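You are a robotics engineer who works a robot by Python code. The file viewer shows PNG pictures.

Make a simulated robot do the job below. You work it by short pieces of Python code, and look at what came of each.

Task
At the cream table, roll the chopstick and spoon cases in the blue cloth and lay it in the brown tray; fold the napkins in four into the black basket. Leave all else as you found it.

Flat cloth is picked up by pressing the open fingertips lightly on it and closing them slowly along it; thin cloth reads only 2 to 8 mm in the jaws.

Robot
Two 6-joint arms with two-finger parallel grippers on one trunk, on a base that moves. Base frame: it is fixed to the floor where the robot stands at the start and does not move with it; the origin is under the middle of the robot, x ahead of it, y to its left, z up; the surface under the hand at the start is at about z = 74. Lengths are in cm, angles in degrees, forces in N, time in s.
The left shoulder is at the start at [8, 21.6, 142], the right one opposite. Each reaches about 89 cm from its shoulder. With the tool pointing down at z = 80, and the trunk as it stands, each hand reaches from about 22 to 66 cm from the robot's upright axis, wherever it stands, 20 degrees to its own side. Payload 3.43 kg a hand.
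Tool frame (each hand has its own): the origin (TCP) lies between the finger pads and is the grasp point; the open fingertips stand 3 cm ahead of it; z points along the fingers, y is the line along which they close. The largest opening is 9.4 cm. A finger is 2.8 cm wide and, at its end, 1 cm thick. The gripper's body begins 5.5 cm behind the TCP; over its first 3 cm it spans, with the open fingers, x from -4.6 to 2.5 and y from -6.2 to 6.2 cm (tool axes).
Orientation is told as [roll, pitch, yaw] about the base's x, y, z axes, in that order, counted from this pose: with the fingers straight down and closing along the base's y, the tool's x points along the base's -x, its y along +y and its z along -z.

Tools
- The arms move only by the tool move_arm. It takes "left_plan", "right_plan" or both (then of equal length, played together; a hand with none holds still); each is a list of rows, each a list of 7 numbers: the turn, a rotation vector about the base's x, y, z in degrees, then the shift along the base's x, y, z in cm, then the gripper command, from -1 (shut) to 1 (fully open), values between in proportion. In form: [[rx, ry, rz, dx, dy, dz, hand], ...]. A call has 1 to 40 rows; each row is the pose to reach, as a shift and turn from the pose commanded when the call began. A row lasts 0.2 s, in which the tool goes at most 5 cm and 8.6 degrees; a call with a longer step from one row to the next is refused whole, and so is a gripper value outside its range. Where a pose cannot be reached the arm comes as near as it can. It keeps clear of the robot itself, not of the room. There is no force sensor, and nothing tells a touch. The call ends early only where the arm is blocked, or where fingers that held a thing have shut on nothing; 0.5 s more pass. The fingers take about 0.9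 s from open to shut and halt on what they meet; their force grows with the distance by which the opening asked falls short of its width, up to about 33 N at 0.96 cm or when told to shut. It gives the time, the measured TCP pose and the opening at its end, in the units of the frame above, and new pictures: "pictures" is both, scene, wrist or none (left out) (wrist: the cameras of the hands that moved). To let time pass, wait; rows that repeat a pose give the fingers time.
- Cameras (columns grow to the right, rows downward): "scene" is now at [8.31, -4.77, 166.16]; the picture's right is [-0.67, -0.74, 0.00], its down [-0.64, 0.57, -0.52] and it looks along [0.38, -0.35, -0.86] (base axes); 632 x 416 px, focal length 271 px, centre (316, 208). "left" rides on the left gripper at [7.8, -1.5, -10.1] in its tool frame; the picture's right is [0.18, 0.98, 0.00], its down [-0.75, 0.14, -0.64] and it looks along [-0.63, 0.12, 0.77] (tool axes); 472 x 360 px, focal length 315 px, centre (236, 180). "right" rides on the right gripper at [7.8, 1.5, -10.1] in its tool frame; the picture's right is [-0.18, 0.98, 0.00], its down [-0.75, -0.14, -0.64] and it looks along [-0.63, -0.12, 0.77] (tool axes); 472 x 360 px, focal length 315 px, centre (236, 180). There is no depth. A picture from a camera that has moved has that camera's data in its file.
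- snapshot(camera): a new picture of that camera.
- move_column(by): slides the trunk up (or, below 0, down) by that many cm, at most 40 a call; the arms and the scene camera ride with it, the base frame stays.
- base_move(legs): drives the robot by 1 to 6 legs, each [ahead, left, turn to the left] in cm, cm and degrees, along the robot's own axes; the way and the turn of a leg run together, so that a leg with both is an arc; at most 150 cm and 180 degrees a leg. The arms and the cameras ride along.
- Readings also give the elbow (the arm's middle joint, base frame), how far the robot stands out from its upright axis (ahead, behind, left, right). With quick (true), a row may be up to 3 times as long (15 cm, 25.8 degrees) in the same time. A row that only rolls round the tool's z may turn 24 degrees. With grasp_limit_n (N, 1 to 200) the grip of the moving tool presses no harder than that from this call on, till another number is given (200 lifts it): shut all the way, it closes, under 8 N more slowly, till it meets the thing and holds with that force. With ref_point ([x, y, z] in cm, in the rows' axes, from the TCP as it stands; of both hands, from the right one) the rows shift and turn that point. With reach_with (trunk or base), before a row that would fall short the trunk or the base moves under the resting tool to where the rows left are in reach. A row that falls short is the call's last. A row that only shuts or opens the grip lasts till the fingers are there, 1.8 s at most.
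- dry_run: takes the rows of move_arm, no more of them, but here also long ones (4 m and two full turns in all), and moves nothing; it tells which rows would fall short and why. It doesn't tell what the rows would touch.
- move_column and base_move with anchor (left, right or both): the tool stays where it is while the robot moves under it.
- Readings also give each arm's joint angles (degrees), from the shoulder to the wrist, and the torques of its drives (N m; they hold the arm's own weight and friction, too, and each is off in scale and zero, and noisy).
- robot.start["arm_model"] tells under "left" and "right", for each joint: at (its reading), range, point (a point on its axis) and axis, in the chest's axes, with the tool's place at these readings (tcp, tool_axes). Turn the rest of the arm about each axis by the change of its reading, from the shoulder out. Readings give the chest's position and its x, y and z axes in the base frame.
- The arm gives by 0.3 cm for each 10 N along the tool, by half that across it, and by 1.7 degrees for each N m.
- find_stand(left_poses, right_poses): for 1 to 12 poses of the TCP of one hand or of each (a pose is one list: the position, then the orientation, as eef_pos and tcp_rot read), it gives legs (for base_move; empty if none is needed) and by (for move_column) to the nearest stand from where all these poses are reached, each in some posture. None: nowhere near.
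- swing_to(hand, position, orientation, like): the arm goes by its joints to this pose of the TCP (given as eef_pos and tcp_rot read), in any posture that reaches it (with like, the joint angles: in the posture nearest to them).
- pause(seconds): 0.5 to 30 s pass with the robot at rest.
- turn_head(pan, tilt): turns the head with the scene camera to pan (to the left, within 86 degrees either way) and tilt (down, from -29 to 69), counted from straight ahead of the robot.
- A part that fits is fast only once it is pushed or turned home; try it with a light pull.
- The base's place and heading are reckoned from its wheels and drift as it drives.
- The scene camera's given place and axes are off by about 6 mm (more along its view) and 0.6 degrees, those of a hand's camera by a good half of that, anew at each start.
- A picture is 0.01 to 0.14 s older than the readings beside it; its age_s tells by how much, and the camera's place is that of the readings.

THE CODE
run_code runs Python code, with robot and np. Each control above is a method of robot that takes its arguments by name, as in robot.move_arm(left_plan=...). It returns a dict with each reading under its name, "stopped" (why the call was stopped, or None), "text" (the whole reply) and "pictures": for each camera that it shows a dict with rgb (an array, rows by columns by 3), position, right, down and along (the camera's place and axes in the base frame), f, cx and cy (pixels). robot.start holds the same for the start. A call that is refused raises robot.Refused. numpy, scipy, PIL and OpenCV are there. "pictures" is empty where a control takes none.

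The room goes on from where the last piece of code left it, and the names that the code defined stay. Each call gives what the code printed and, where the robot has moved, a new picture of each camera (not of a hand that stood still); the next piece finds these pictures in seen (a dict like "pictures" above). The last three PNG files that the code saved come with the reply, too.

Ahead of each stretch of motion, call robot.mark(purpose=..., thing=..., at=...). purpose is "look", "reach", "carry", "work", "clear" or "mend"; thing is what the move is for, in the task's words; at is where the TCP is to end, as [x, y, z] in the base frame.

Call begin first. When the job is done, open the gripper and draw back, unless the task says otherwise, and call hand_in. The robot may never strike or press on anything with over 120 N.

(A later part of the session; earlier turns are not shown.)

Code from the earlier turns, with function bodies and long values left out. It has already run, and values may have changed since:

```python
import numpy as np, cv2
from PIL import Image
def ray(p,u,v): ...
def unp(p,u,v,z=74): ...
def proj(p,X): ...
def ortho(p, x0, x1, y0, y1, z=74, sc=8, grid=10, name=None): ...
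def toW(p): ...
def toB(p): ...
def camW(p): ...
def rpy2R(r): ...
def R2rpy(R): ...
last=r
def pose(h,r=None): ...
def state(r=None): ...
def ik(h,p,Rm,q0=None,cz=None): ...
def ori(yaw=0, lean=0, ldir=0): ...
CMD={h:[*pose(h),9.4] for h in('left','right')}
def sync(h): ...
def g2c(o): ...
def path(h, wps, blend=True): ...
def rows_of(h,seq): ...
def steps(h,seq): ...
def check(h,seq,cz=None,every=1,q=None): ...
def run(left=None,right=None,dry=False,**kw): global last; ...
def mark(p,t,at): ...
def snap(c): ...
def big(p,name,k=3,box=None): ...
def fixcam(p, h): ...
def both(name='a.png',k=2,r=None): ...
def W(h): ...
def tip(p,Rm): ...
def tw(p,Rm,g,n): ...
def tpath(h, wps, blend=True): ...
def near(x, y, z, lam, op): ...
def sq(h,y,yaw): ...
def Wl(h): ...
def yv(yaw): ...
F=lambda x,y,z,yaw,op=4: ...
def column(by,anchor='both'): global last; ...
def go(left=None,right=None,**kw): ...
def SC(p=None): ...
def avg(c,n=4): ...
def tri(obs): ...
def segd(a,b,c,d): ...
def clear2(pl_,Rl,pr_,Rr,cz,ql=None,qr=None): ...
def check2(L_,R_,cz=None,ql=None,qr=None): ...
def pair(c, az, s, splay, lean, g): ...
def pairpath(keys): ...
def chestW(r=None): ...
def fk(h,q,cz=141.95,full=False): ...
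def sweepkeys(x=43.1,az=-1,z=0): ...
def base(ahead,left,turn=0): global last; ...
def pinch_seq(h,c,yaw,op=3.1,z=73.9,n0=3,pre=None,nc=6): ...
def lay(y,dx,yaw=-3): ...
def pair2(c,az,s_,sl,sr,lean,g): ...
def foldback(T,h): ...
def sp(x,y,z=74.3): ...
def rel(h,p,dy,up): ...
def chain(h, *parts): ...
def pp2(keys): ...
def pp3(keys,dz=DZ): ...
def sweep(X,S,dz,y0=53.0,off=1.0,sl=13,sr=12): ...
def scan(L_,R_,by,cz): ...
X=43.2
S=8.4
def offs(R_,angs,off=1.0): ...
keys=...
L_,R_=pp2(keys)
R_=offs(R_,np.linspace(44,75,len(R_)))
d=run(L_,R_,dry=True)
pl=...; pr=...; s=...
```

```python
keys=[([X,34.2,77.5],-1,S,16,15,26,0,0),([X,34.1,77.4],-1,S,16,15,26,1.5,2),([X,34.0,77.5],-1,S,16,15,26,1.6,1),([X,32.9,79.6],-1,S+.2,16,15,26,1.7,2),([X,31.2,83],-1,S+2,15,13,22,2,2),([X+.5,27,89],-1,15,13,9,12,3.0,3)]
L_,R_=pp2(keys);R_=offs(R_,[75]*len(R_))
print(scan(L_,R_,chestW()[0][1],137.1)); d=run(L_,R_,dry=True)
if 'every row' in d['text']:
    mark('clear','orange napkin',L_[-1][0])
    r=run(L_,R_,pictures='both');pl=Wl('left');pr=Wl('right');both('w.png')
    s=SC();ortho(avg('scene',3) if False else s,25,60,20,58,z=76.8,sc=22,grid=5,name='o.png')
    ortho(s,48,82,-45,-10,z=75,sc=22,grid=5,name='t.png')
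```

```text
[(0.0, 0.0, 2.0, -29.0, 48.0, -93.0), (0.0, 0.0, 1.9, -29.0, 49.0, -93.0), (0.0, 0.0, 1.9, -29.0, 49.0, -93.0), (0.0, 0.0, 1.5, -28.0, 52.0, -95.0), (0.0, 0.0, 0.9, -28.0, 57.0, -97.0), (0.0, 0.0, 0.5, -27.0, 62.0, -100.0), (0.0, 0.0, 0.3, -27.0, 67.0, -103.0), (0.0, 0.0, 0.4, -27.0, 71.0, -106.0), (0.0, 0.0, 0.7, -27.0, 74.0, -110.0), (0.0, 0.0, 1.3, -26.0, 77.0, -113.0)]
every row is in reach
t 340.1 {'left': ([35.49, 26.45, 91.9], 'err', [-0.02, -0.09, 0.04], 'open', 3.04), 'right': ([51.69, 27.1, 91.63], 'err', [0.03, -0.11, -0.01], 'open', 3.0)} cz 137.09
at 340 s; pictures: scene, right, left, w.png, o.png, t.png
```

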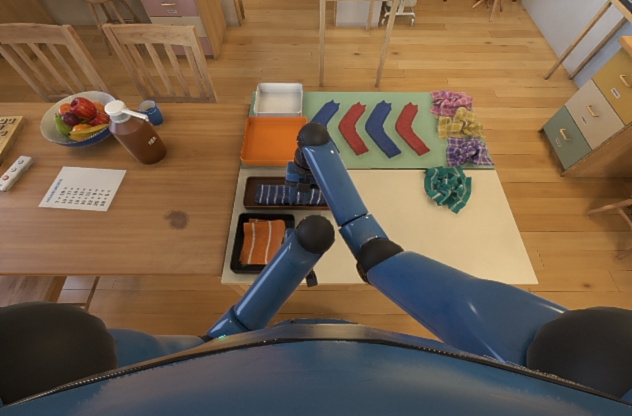

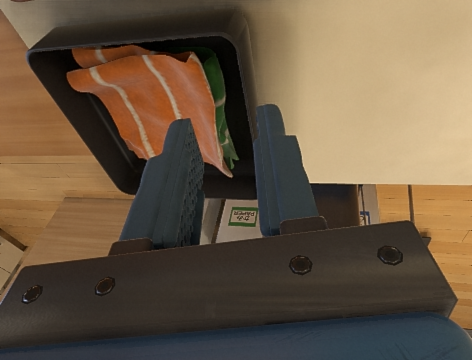

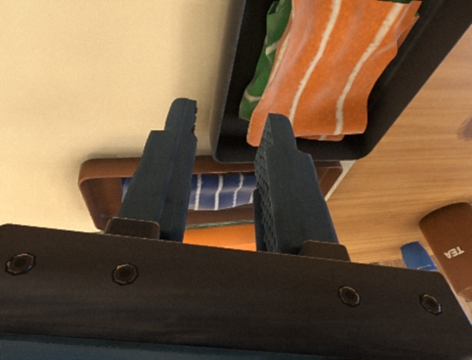

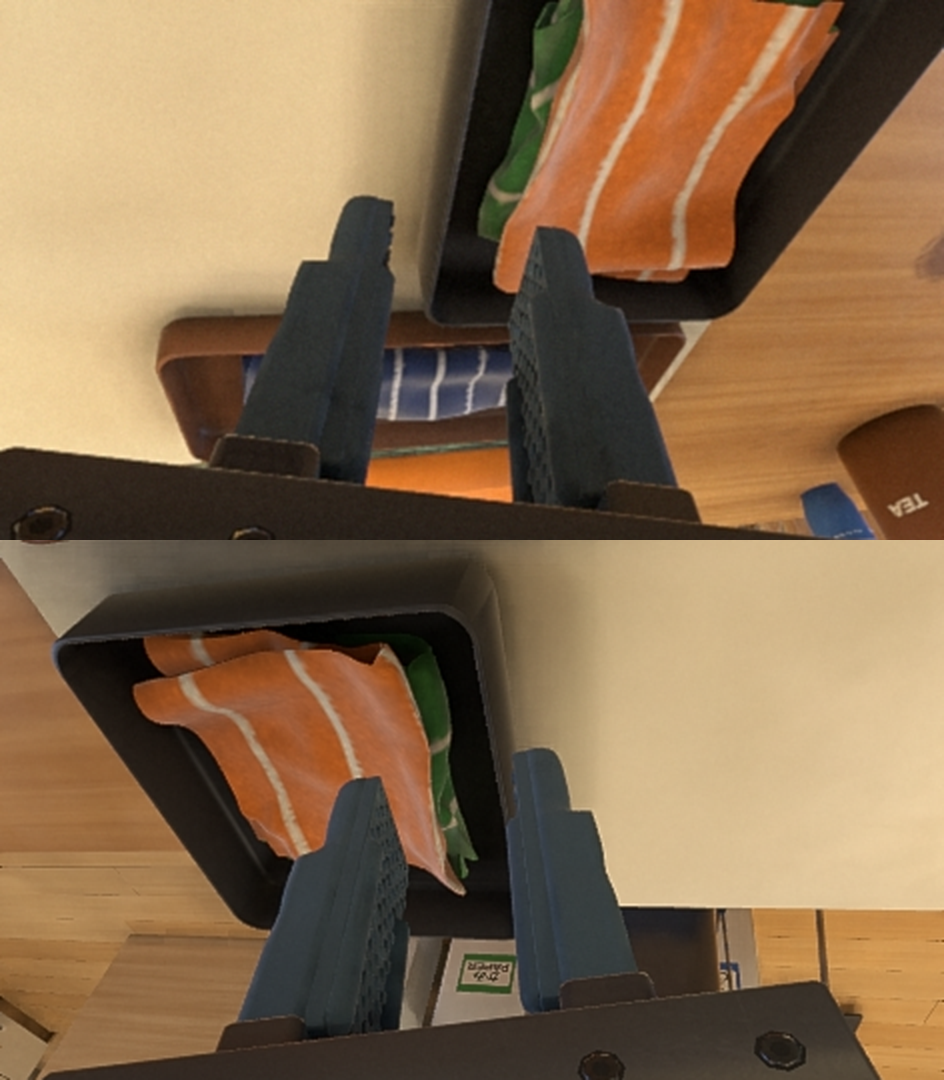

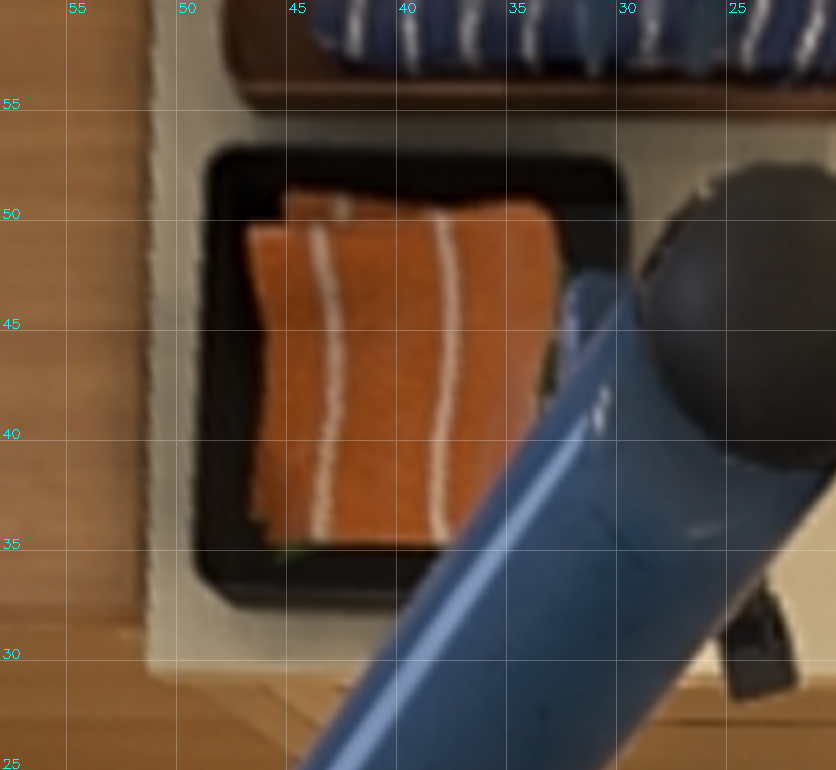

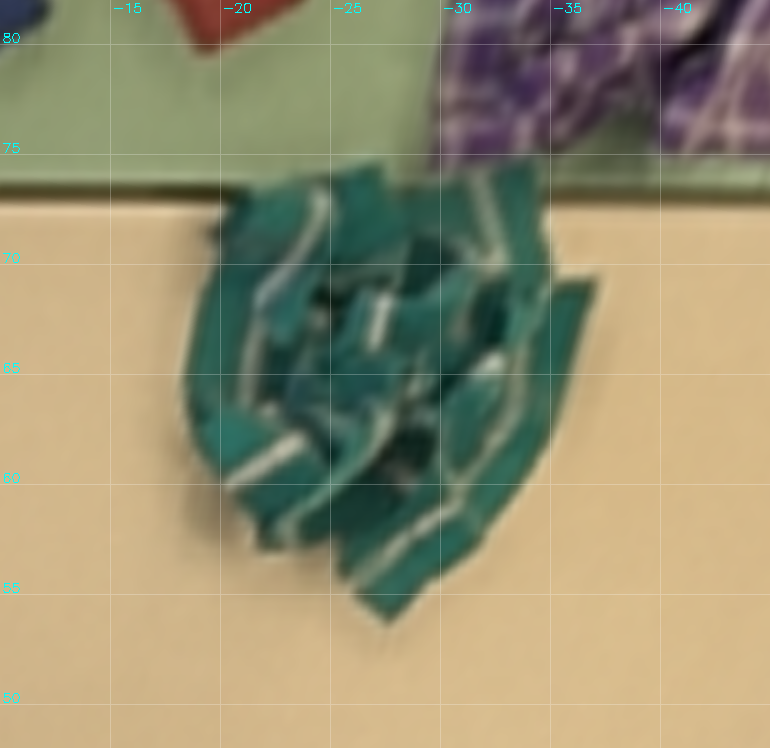

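```python
mark('reach','teal napkin',[54,-27,77])
base(0,-39)
state()
s=SC();ortho(s,48,82,-45,-10,z=75,sc=24,grid=5,name='t.png')
pl=W('left');pr=W('right')
Image.fromarray(np.hstack([pl['rgb'],pr['rgb']])).resize((1888,720),Image.LANCZOS).save('w.png')
```

```text
base [4.72, -48.7, -12.3] None [ -0.21 -17.66 137.1 ] [64.0, 41.0, 33.0, 33.0]
left [ 35.18 -12.73  91.93] [ 12.7 -12.8  -3.8] open 3.04 q [-42.5, -4.8, 0.0, 121.1, -19.4, -113.1, 32.2]
right [ 51.31 -12.    91.65] [ -12.6   -9.  -178.7] open 3.0 q [-26.2, 28.3, 0.0, 76.5, 15.7, -107.0, -150.0]
chest [ -0.21 -17.66 137.1 ] t 342.5 stopped None
at 343 s; pictures: scene, right, left, t.png, w.png
```

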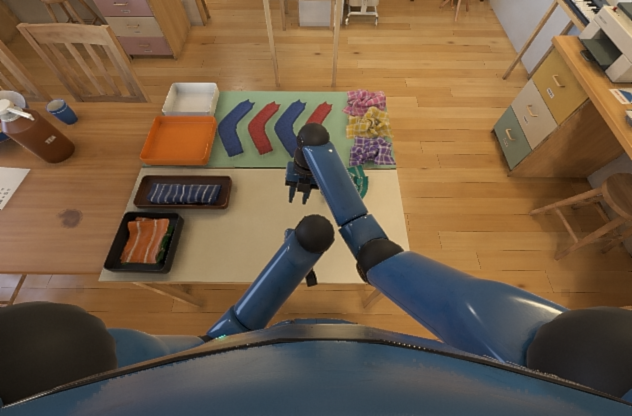

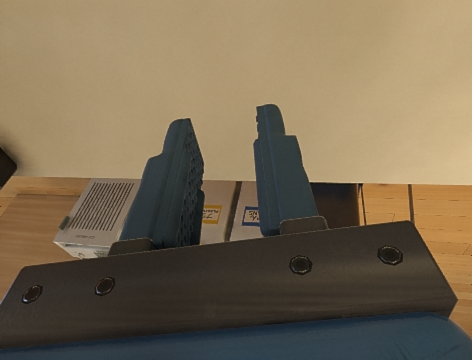

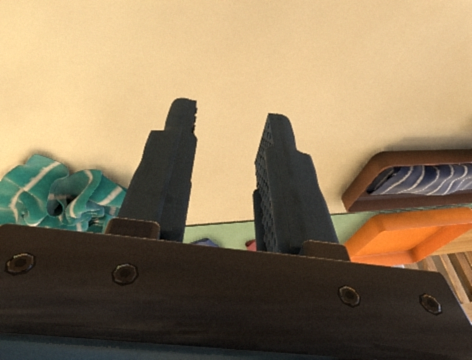

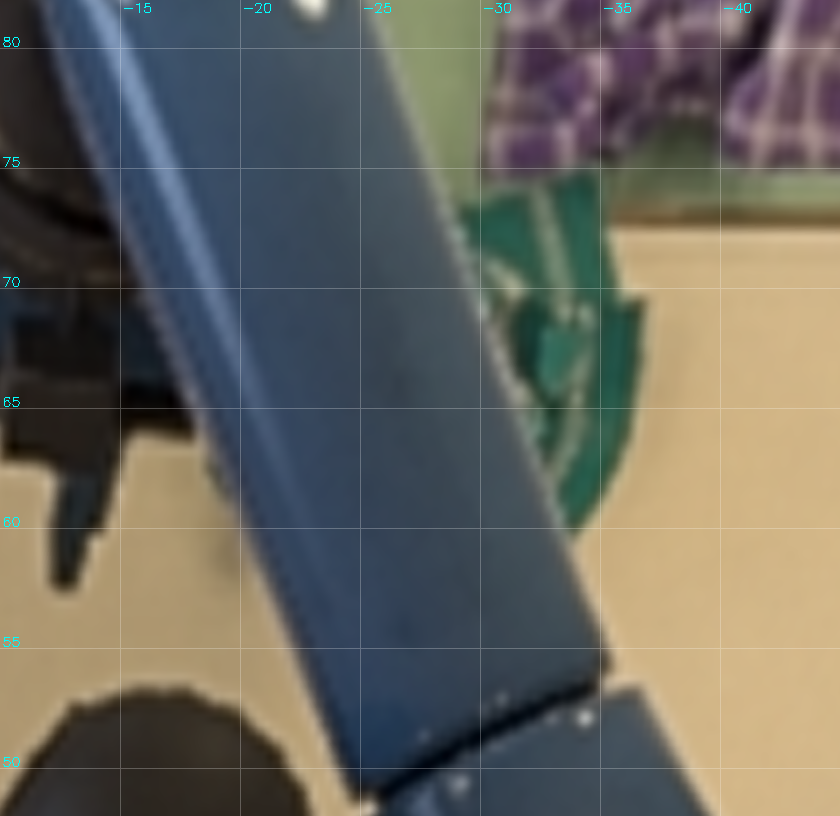

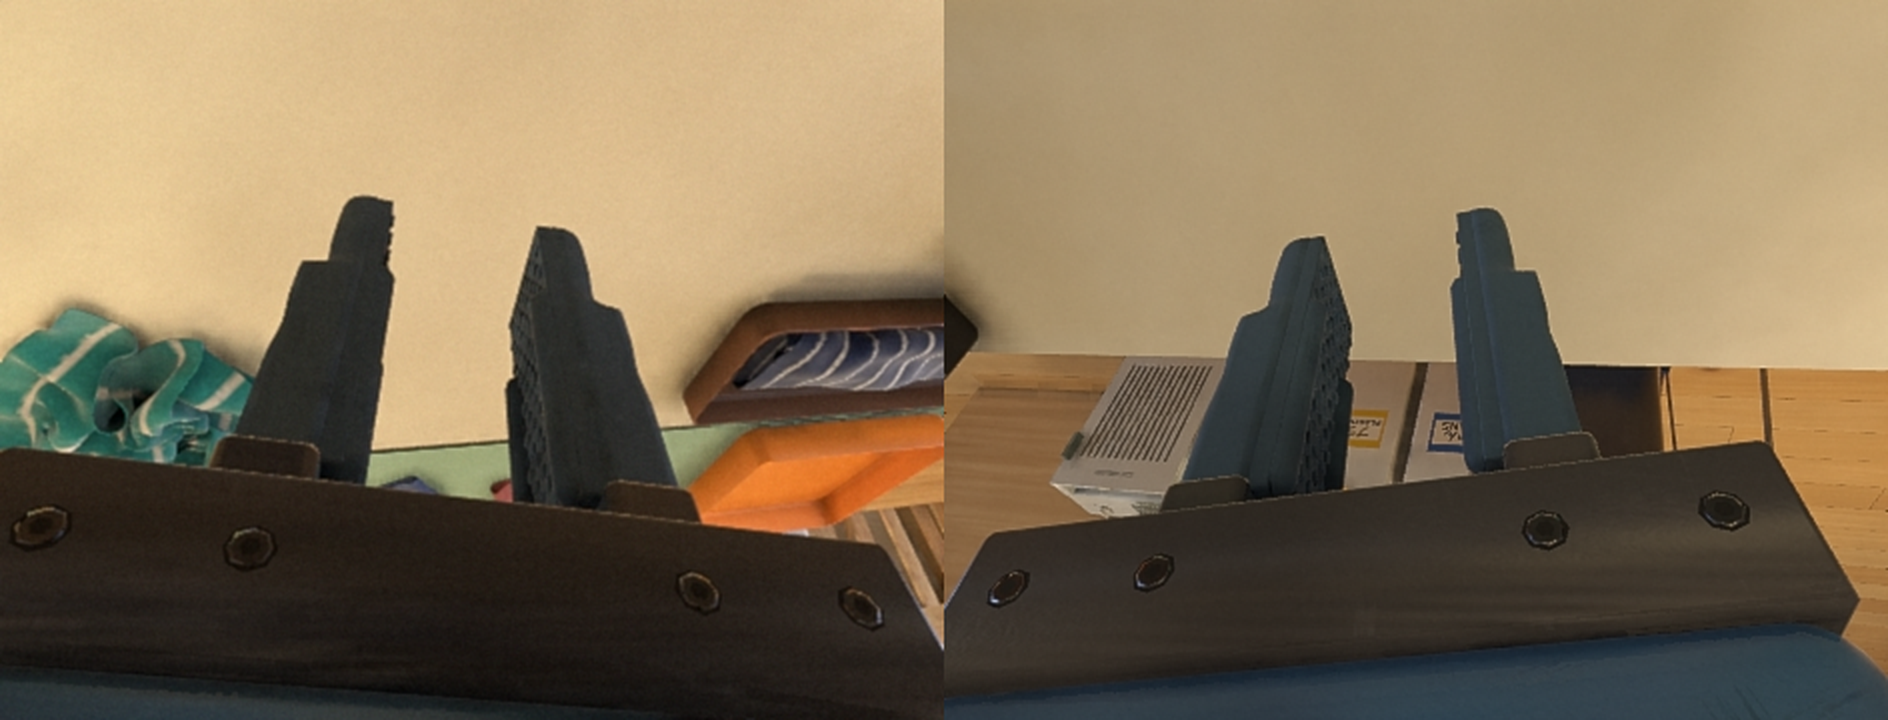

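```python
def safe(L_,R_,cz=None,minc=0.8):
    cz=cz or last['chest position'][2];n=max(len(L_),len(R_));L_=L_+[L_[-1]]*(n-len(L_));R_=R_+[R_[-1]]*(n-len(R_))
    ql=qr=None;o=[]
    for (a,Ra,_),(b,Rb,_) in zip(L_,R_):
        ql,el,qr,er,d=clear2(a,Ra,b,Rb,cz,ql,qr);o.append((el,er,d))
        if ql[3]<25: ql=ql.copy();ql[3]=35;ql[1]-=10
        if qr[3]<25: qr=qr.copy();qr[3]=35;qr[1]-=10
    o=np.array(o);print('ik',np.round(o[:,:2].max(0),2),'clear',np.round(o[:,2].min(),1),int(o[:,2].argmin()),'ql',np.round(ql),'qr',np.round(qr))
    d=run(L_,R_,dry=True)
    return o[:,2].min()>minc and 'every row' in d['text']
R_=tpath('right',[([56,-19,87.5],ori(160,4),3.1,4),([55,-27,81],ori(132),3.1,5)])
L_=tpath('left',[([38,-6,88.5],ori(-2,-10),3.1,4),([50,-7,86],ori(-12,-4),3.1,5)])
if safe(L_,R_):
    mark('reach','teal napkin',[55,-26.5,77])
    r=run(L_,R_,pictures='both');pl=Wl('left');pr=Wl('right');both('w.png')
    ortho(pr,48,72,-38,-14,z=74.5,sc=34,grid=2,name='or.png');ortho(pl,48,76,-38,-10,z=74.8,sc=30,grid=2,name='ol.png')
```

```text
ik [0. 0.] clear 4.8 0 ql [ -14.   11.    0.   98.   -1. -106.    3.] qr [ -15.   22.    0.   74.    0.  -96. -117.]
every row is in reach
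t 345.5 {'left': ([49.79, -6.78, 88.94], 'err', [-0.0, 0.22, -0.05], 'open', 3.04), 'right': ([55.01, -26.86, 83.99], 'err', [0.01, 0.14, -0.01], 'open', 3.0)} cz 137.1
at 346 s; pictures: scene, right, left, w.png, or.png, ol.png
```

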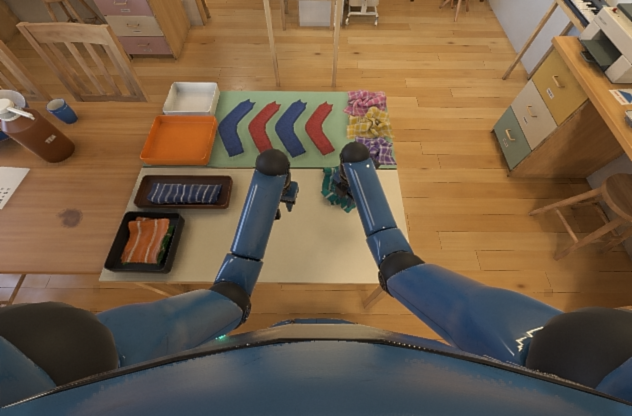

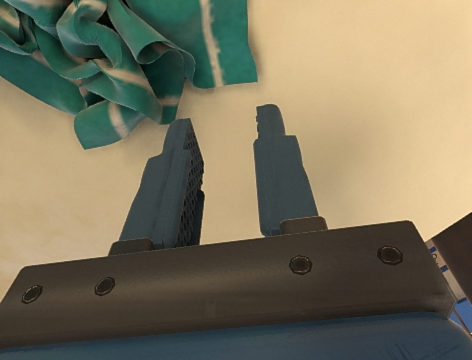

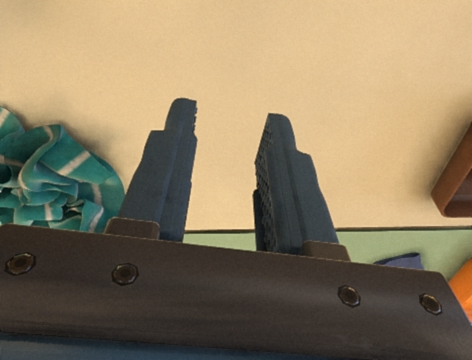

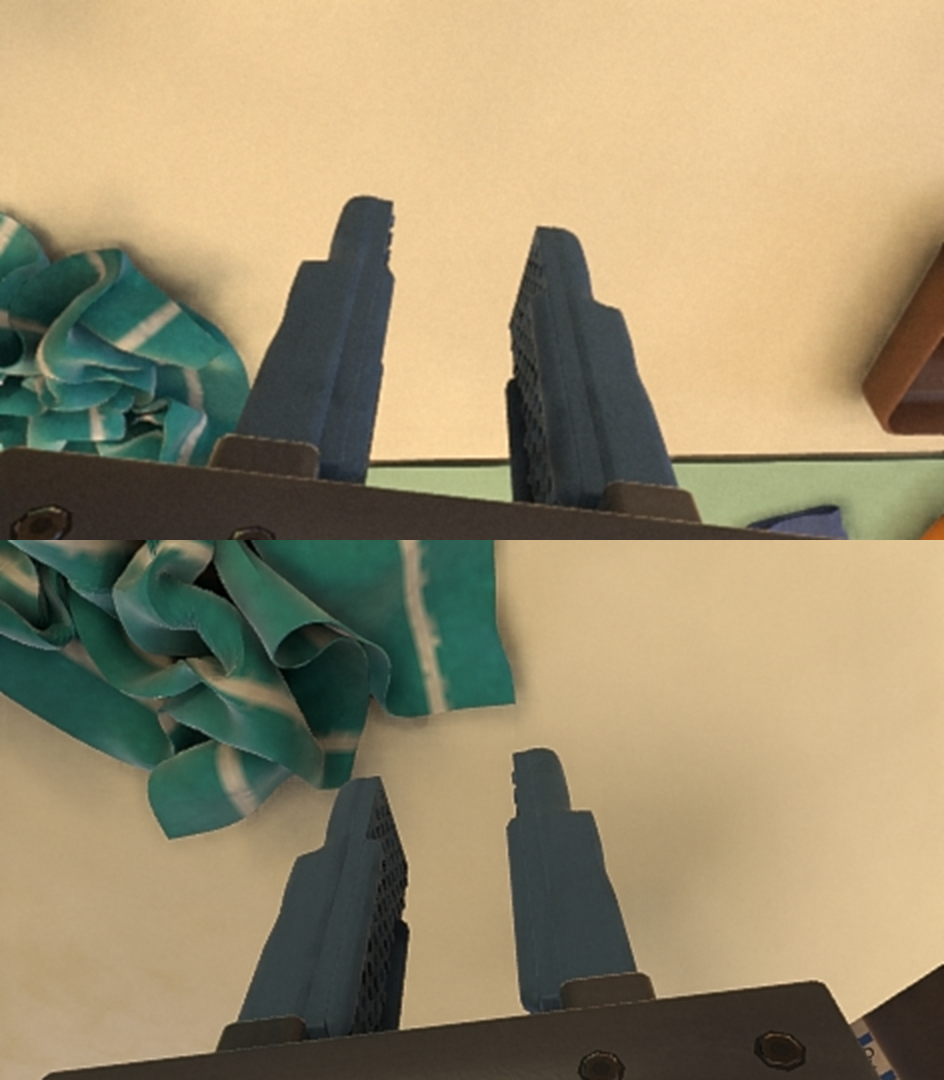

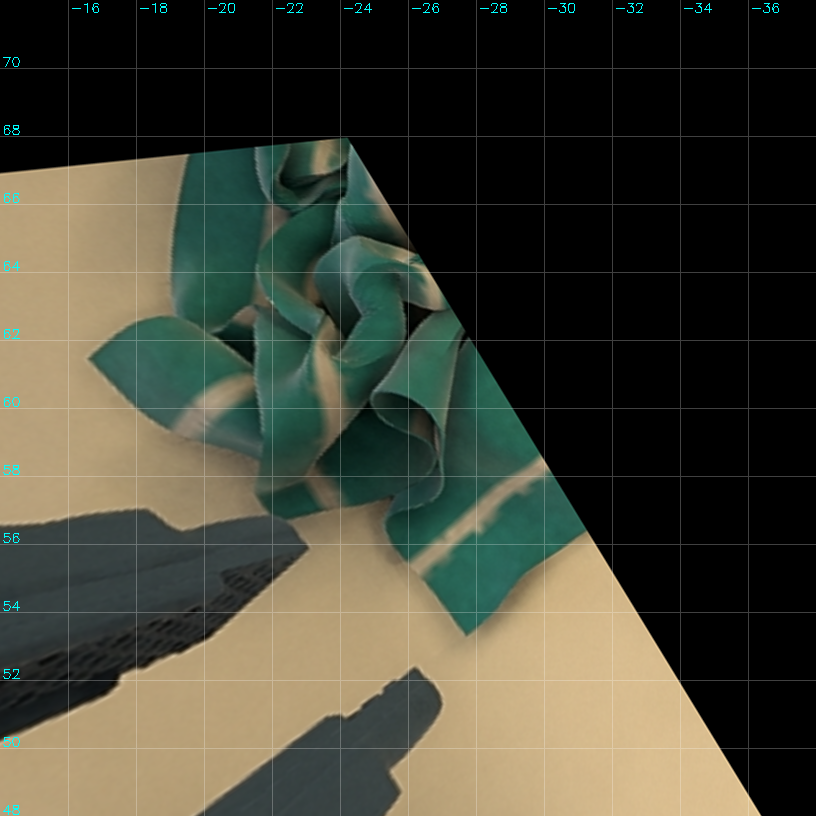

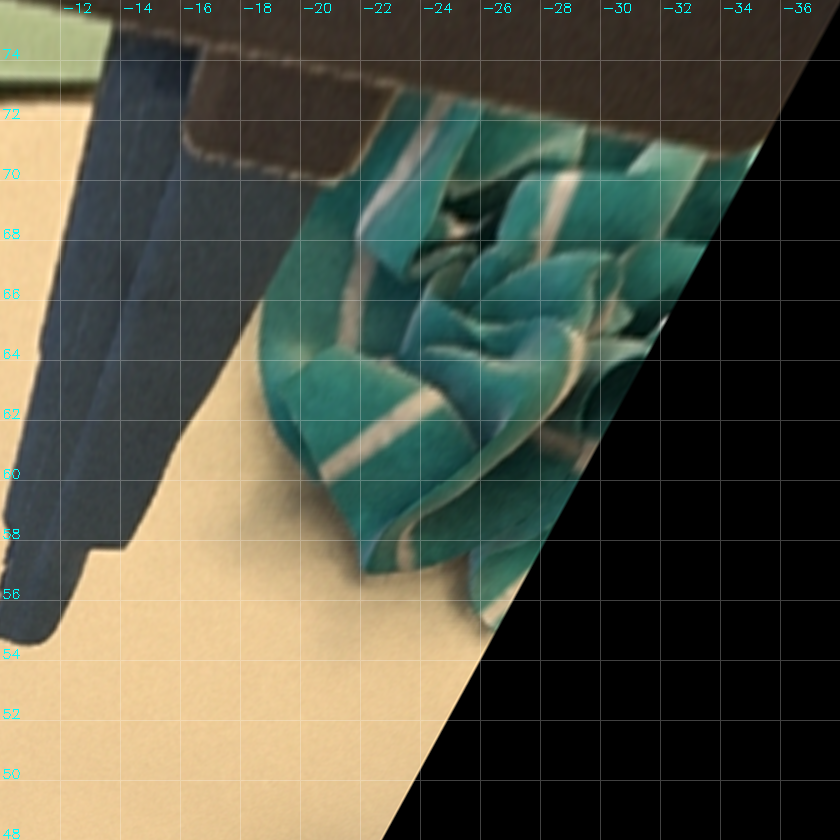

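```python
s=SC();ortho(s,48,72,-38,-14,z=74.3,sc=30,grid=2,name='t.png')
print('K1',np.round(unp(pr,257.5,81.5,74.3),2),'stripe',np.round(unp(pr,219,86,74.3),2),'foot',np.round(unp(pr,196,87,74.3),2),'side',np.round(unp(pr,248,20,74.3),2))
u=proj(pl,np.array([63.0,-19.2,74.8]));print('K2',tri([(pr,84,149),(pl,*u)]))
u=proj(pl,np.array([60.2,-20.8,74.8]));print('S1',tri([(pr,123,138),(pl,*u)]))
u=proj(pl,np.array([57.0,-22.2,74.8]));print('lobe',tri([(pr,160,124),(pl,*u)]))
big(pl,'b.png',6,(0,90,150,240))
```

```text
K1 [ 53.26 -27.67  74.3 ] stripe [ 55.25 -26.1   74.3 ] foot [ 56.51 -25.26  74.3 ] side [ 55.77 -30.42  74.3 ]
K2 (array([ 61.32, -18.29,  76.48]), [array([-1.8,  0.4]), array([-0.6, -1.1])])
S1 (array([ 59.3 , -20.13,  75.89]), [array([-0.3,  0. ]), array([-0.1, -0.2])])
lobe (array([ 57.24, -22.03,  74.91]), [array([ 4.6, -0.4]), array([2.5, 2.9])])
at 346 s; pictures: t.png, b.png
```

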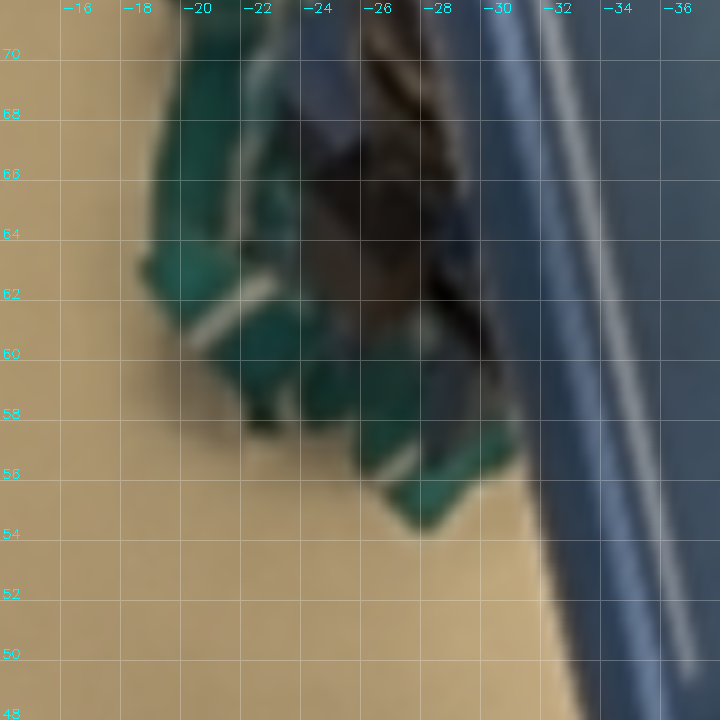

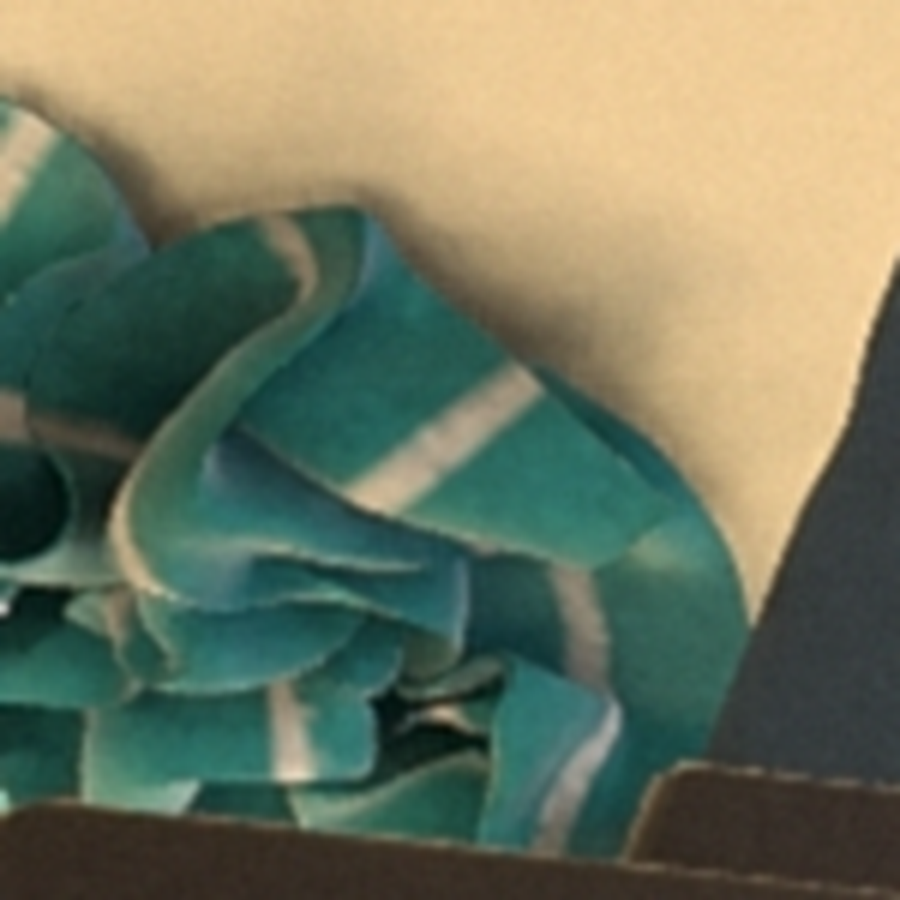

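```python
K1=np.array([53.6,-27.9]);a_=np.array([.79,.61]);b_=np.array([.61,-.79])
c=K1+2.3*a_+.6*b_
R_=pinch_seq('right',c,128,op=2.8,z=73.9,n0=3)
print(c)
if safe([CMD['left']],R_):
    mark('reach','teal napkin',[*c,76.9])
    r=run(right=R_,pictures='wrist');pr=Wl('right');big(pr,'a.png',4,(90,0,380,220))
```

```text
[ 55.783 -26.971]
ik [0. 0.] clear 9.6 10 ql [ -15.   12.    0.   98.   -1. -106.    3.] qr [ -14.   25.    0.   56.    0.  -81. -114.]
every row is in reach
t 350.7 {'right': ([55.97, -26.76, 77.2], 'err', [0.19, 0.21, 0.32], 'open', 0.0)} cz 137.1
at 351 s; pictures: scene, right, a.png
```

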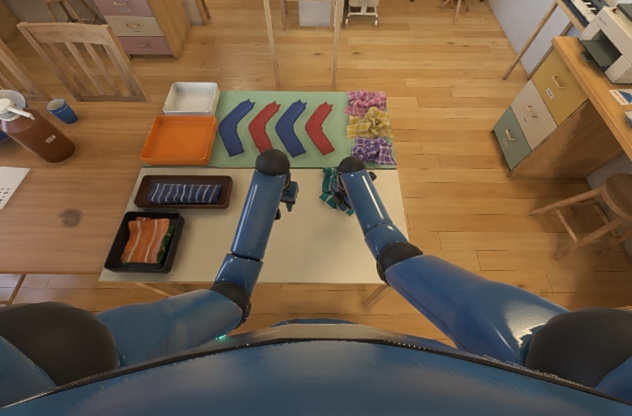

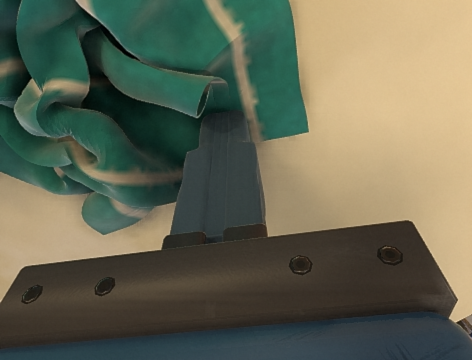

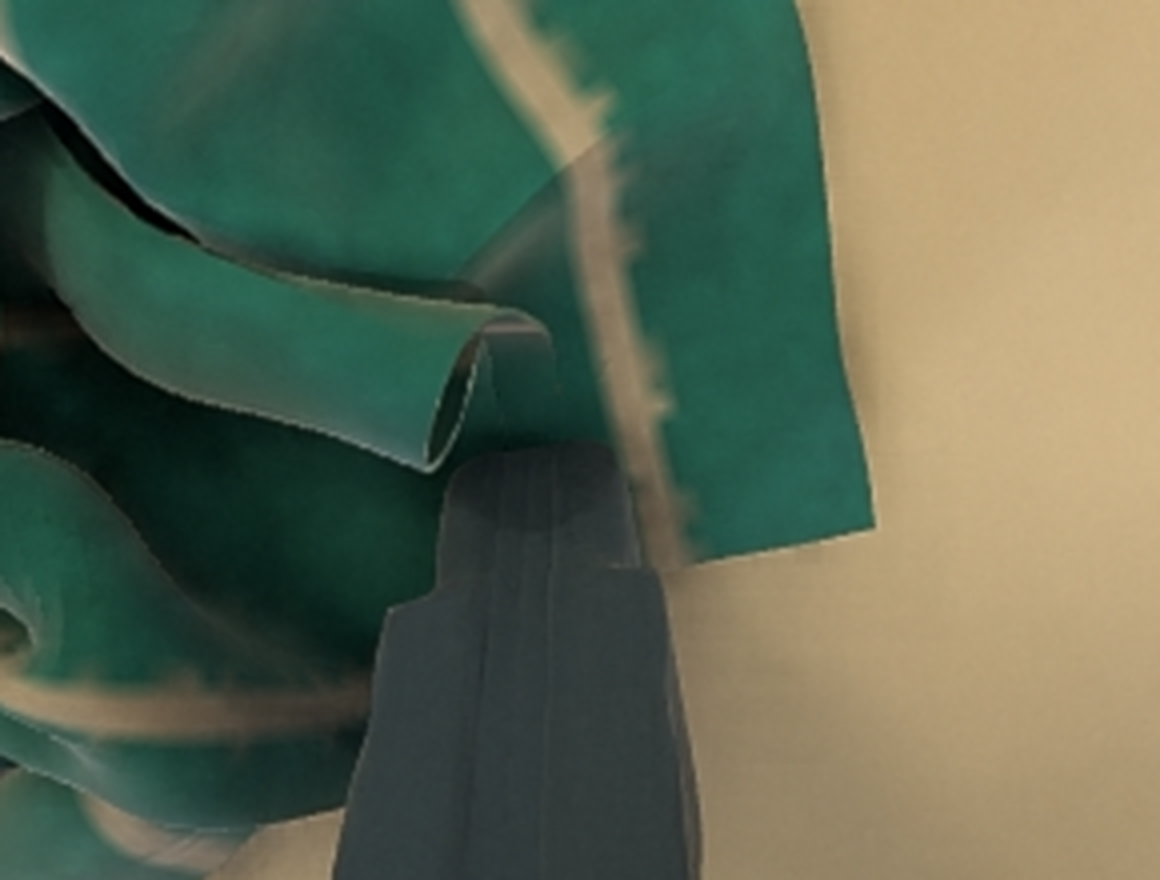

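```python
K1=unp(pr,308.7,131.7,74.25)[:2];st=unp(pr,261,141.5,74.25)[:2];sd=unp(pr,298,75,74.25)[:2]
print(K1,st,sd)
a_=(st-K1)/np.linalg.norm(st-K1);b_=np.array([a_[1],-a_[0]]);yw=np.degrees(np.arctan2(a_[1],a_[0]))+90
K1c=K1+.3*b_
c=K1c+2.3*a_+.5*b_;print(c,yw)
R_=tpath('right',[([55.8,-26.97,75.3],None,0.0,1),([*c,76.0],ori(yw),2.7,3)])
mark('mend','teal napkin',[*c,76.9])
r=run(right=R_,pictures='wrist');pr=Wl('right');big(pr,'a.png',4,(90,0,380,220))
ortho(pr,48,64,-36,-20,z=74.25,sc=50,grid=1,name='or.png')
```

```text
[ 52.5152266  -28.65618407] [ 54.25753019 -27.12179041] [ 54.5427584  -30.71171298]
[ 54.77002325 -27.73646016] 131.36938907029048
t 352.0 {'right': ([54.78, -27.56, 79.0], 'err', [0.01, 0.18, 0.0], 'open', 2.74)} cz 137.1
at 352 s; pictures: scene, right, a.png, or.png
```

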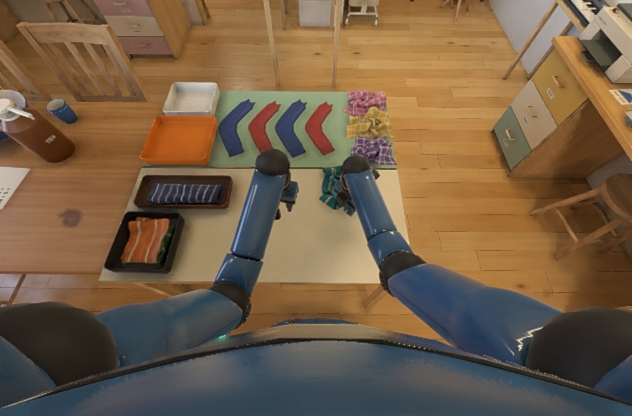

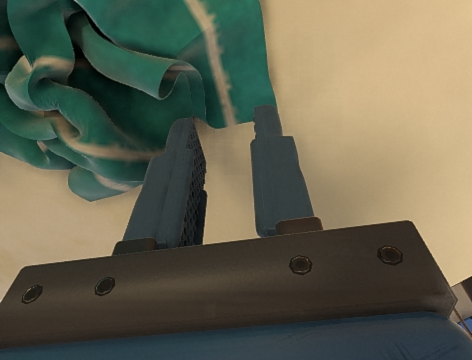

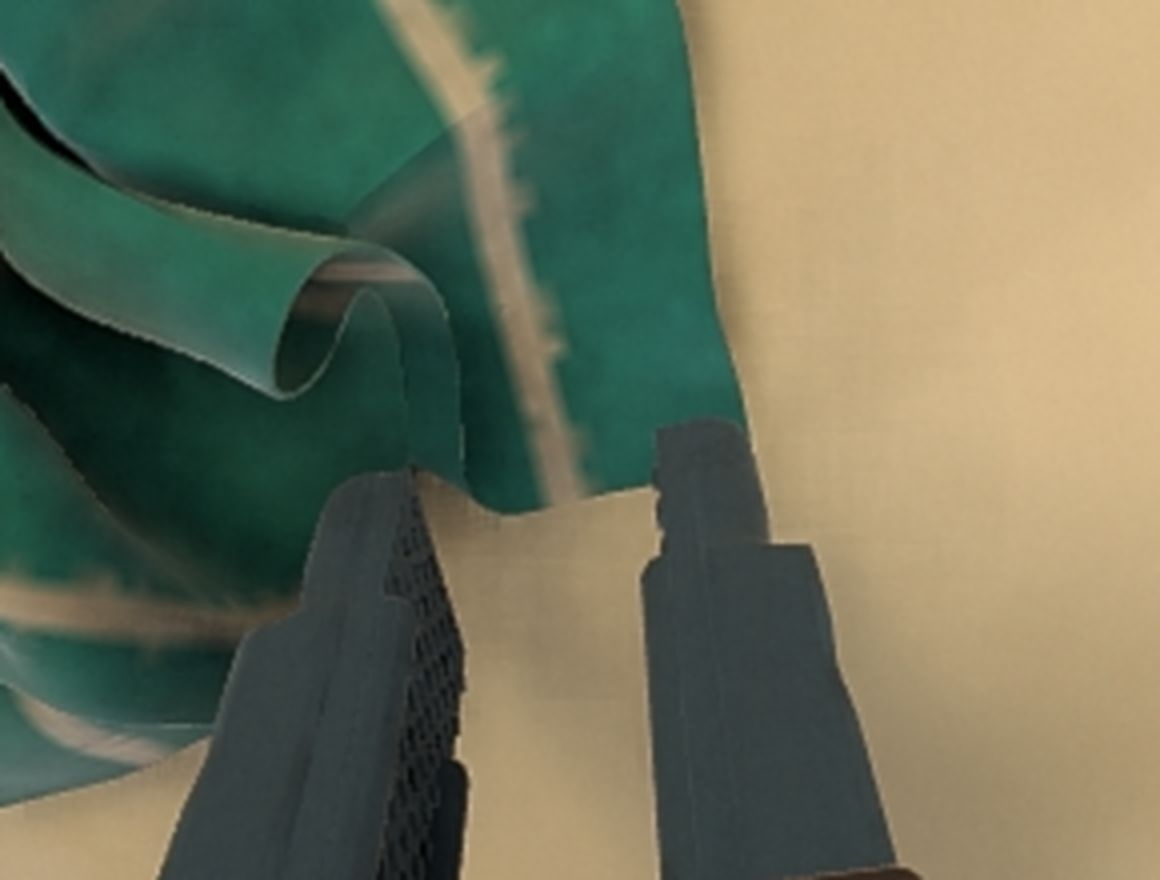

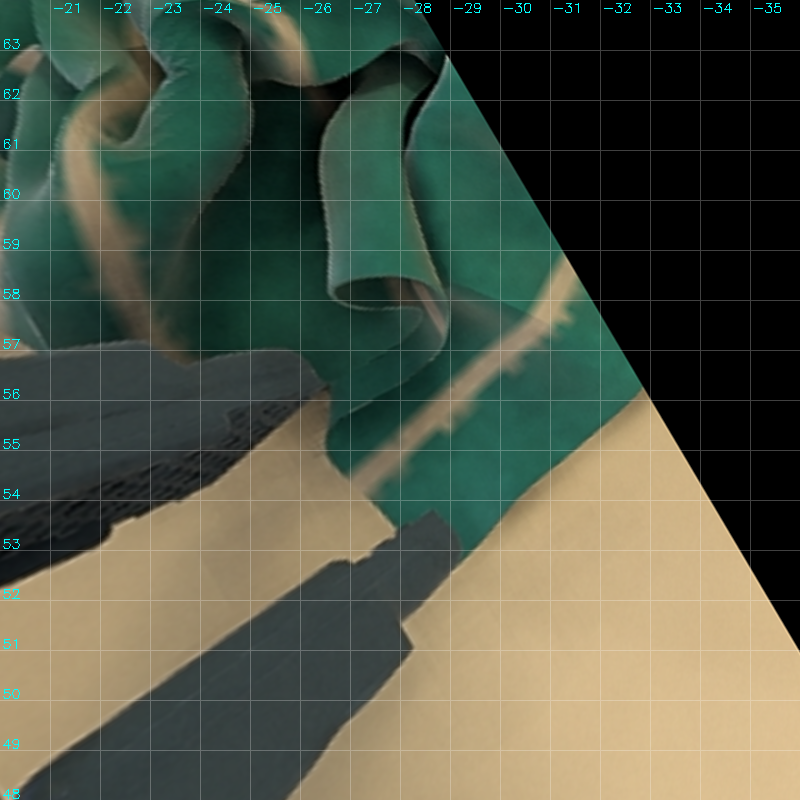

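```python
K1=np.array([52.65,-28.8]);a_=np.array([.745,.667]);b_=np.array([.667,-.745])
c=K1+.65*a_+2.5*b_;print(c)
pre=[([54.0,-29.2,78.0],ori(96),2.9,5)]
R_=pinch_seq('right',c,42,op=2.9,z=73.9,n0=7,pre=pre)
if safe([CMD['left']],R_):
    mark('mend','teal napkin',[*c,76.9])
    r=run(right=R_,pictures='wrist');pr=Wl('right');big(pr,'a.png',4,(90,0,380,220))
```

```text
[ 54.80175 -30.22895]
ik [0. 0.] clear 10.6 0 ql [ -15.   12.    0.   98.   -1. -106.    3.] qr [-11.  22.   0.  61.   0. -83. -32.]
every row is in reach
t 371.4 {'right': ([54.91, -30.02, 77.14], 'err', [0.11, 0.21, 0.26], 'open', 0.19)} cz 137.1
at 371 s; pictures: scene, right, a.png
```

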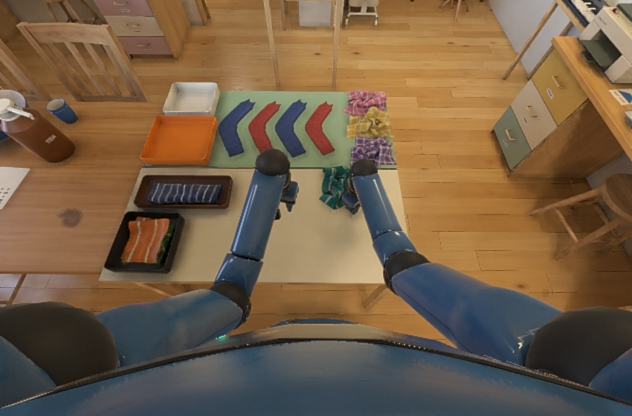

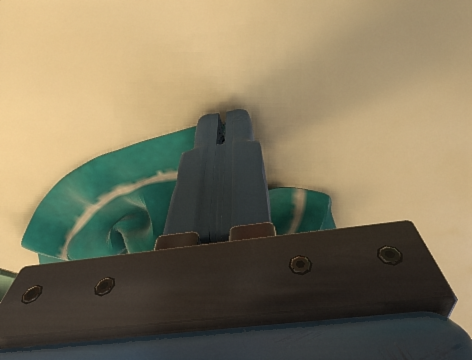

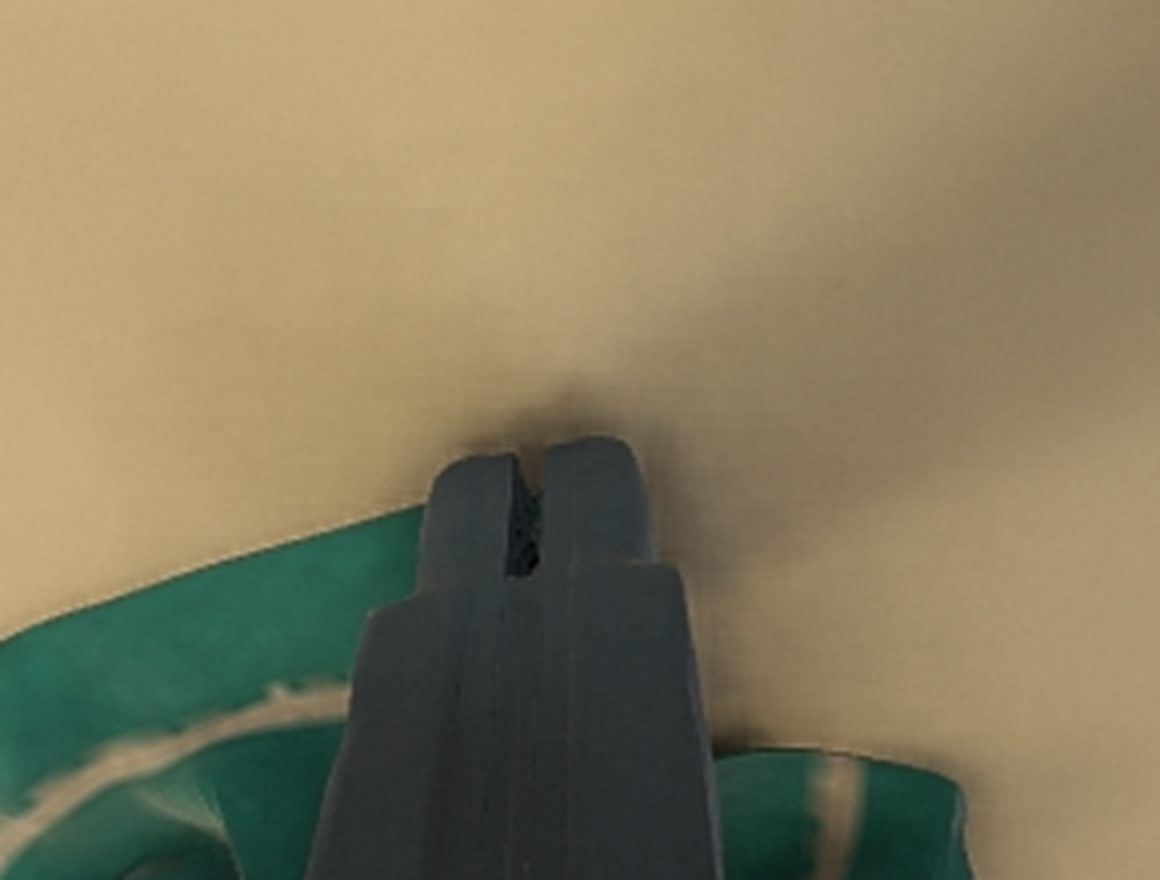

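```python
R_=tpath('right',[([54.3,-30.5,76.5],ori(43),0,2),([50.5,-32,85],ori(50),0,4),([43,-34,86],ori(62),0,4)])
if safe([CMD['left']],R_):
    mark('work','teal napkin',R_[-1][0])
    r=run(right=R_,pictures='both');pr=Wl('right');pl=W('left');s=SC()
    Image.fromarray(np.hstack([pl['rgb'][:270],pr['rgb'][:270]])).resize((1888,540),Image.LANCZOS).save('w.png')
    ortho(s,38,85,-48,-3,z=74.5,sc=20,grid=5,name='t.png');ortho(pl,46,74,-36,-8,z=74.5,sc=30,grid=2,name='ol.png')
```

```text
ik [0. 0.] clear 11.4 4 ql [ -15.   12.    0.   98.   -1. -106.    3.] qr [  -8.    2.    0.  110.    0. -112.  -54.]
every row is in reach
t 373.9 {'right': ([42.99, -33.81, 88.99], 'err', [-0.01, 0.19, -0.01], 'open', 0.19)} cz 137.1
at 374 s; pictures: scene, right, w.png, t.png, ol.png
```

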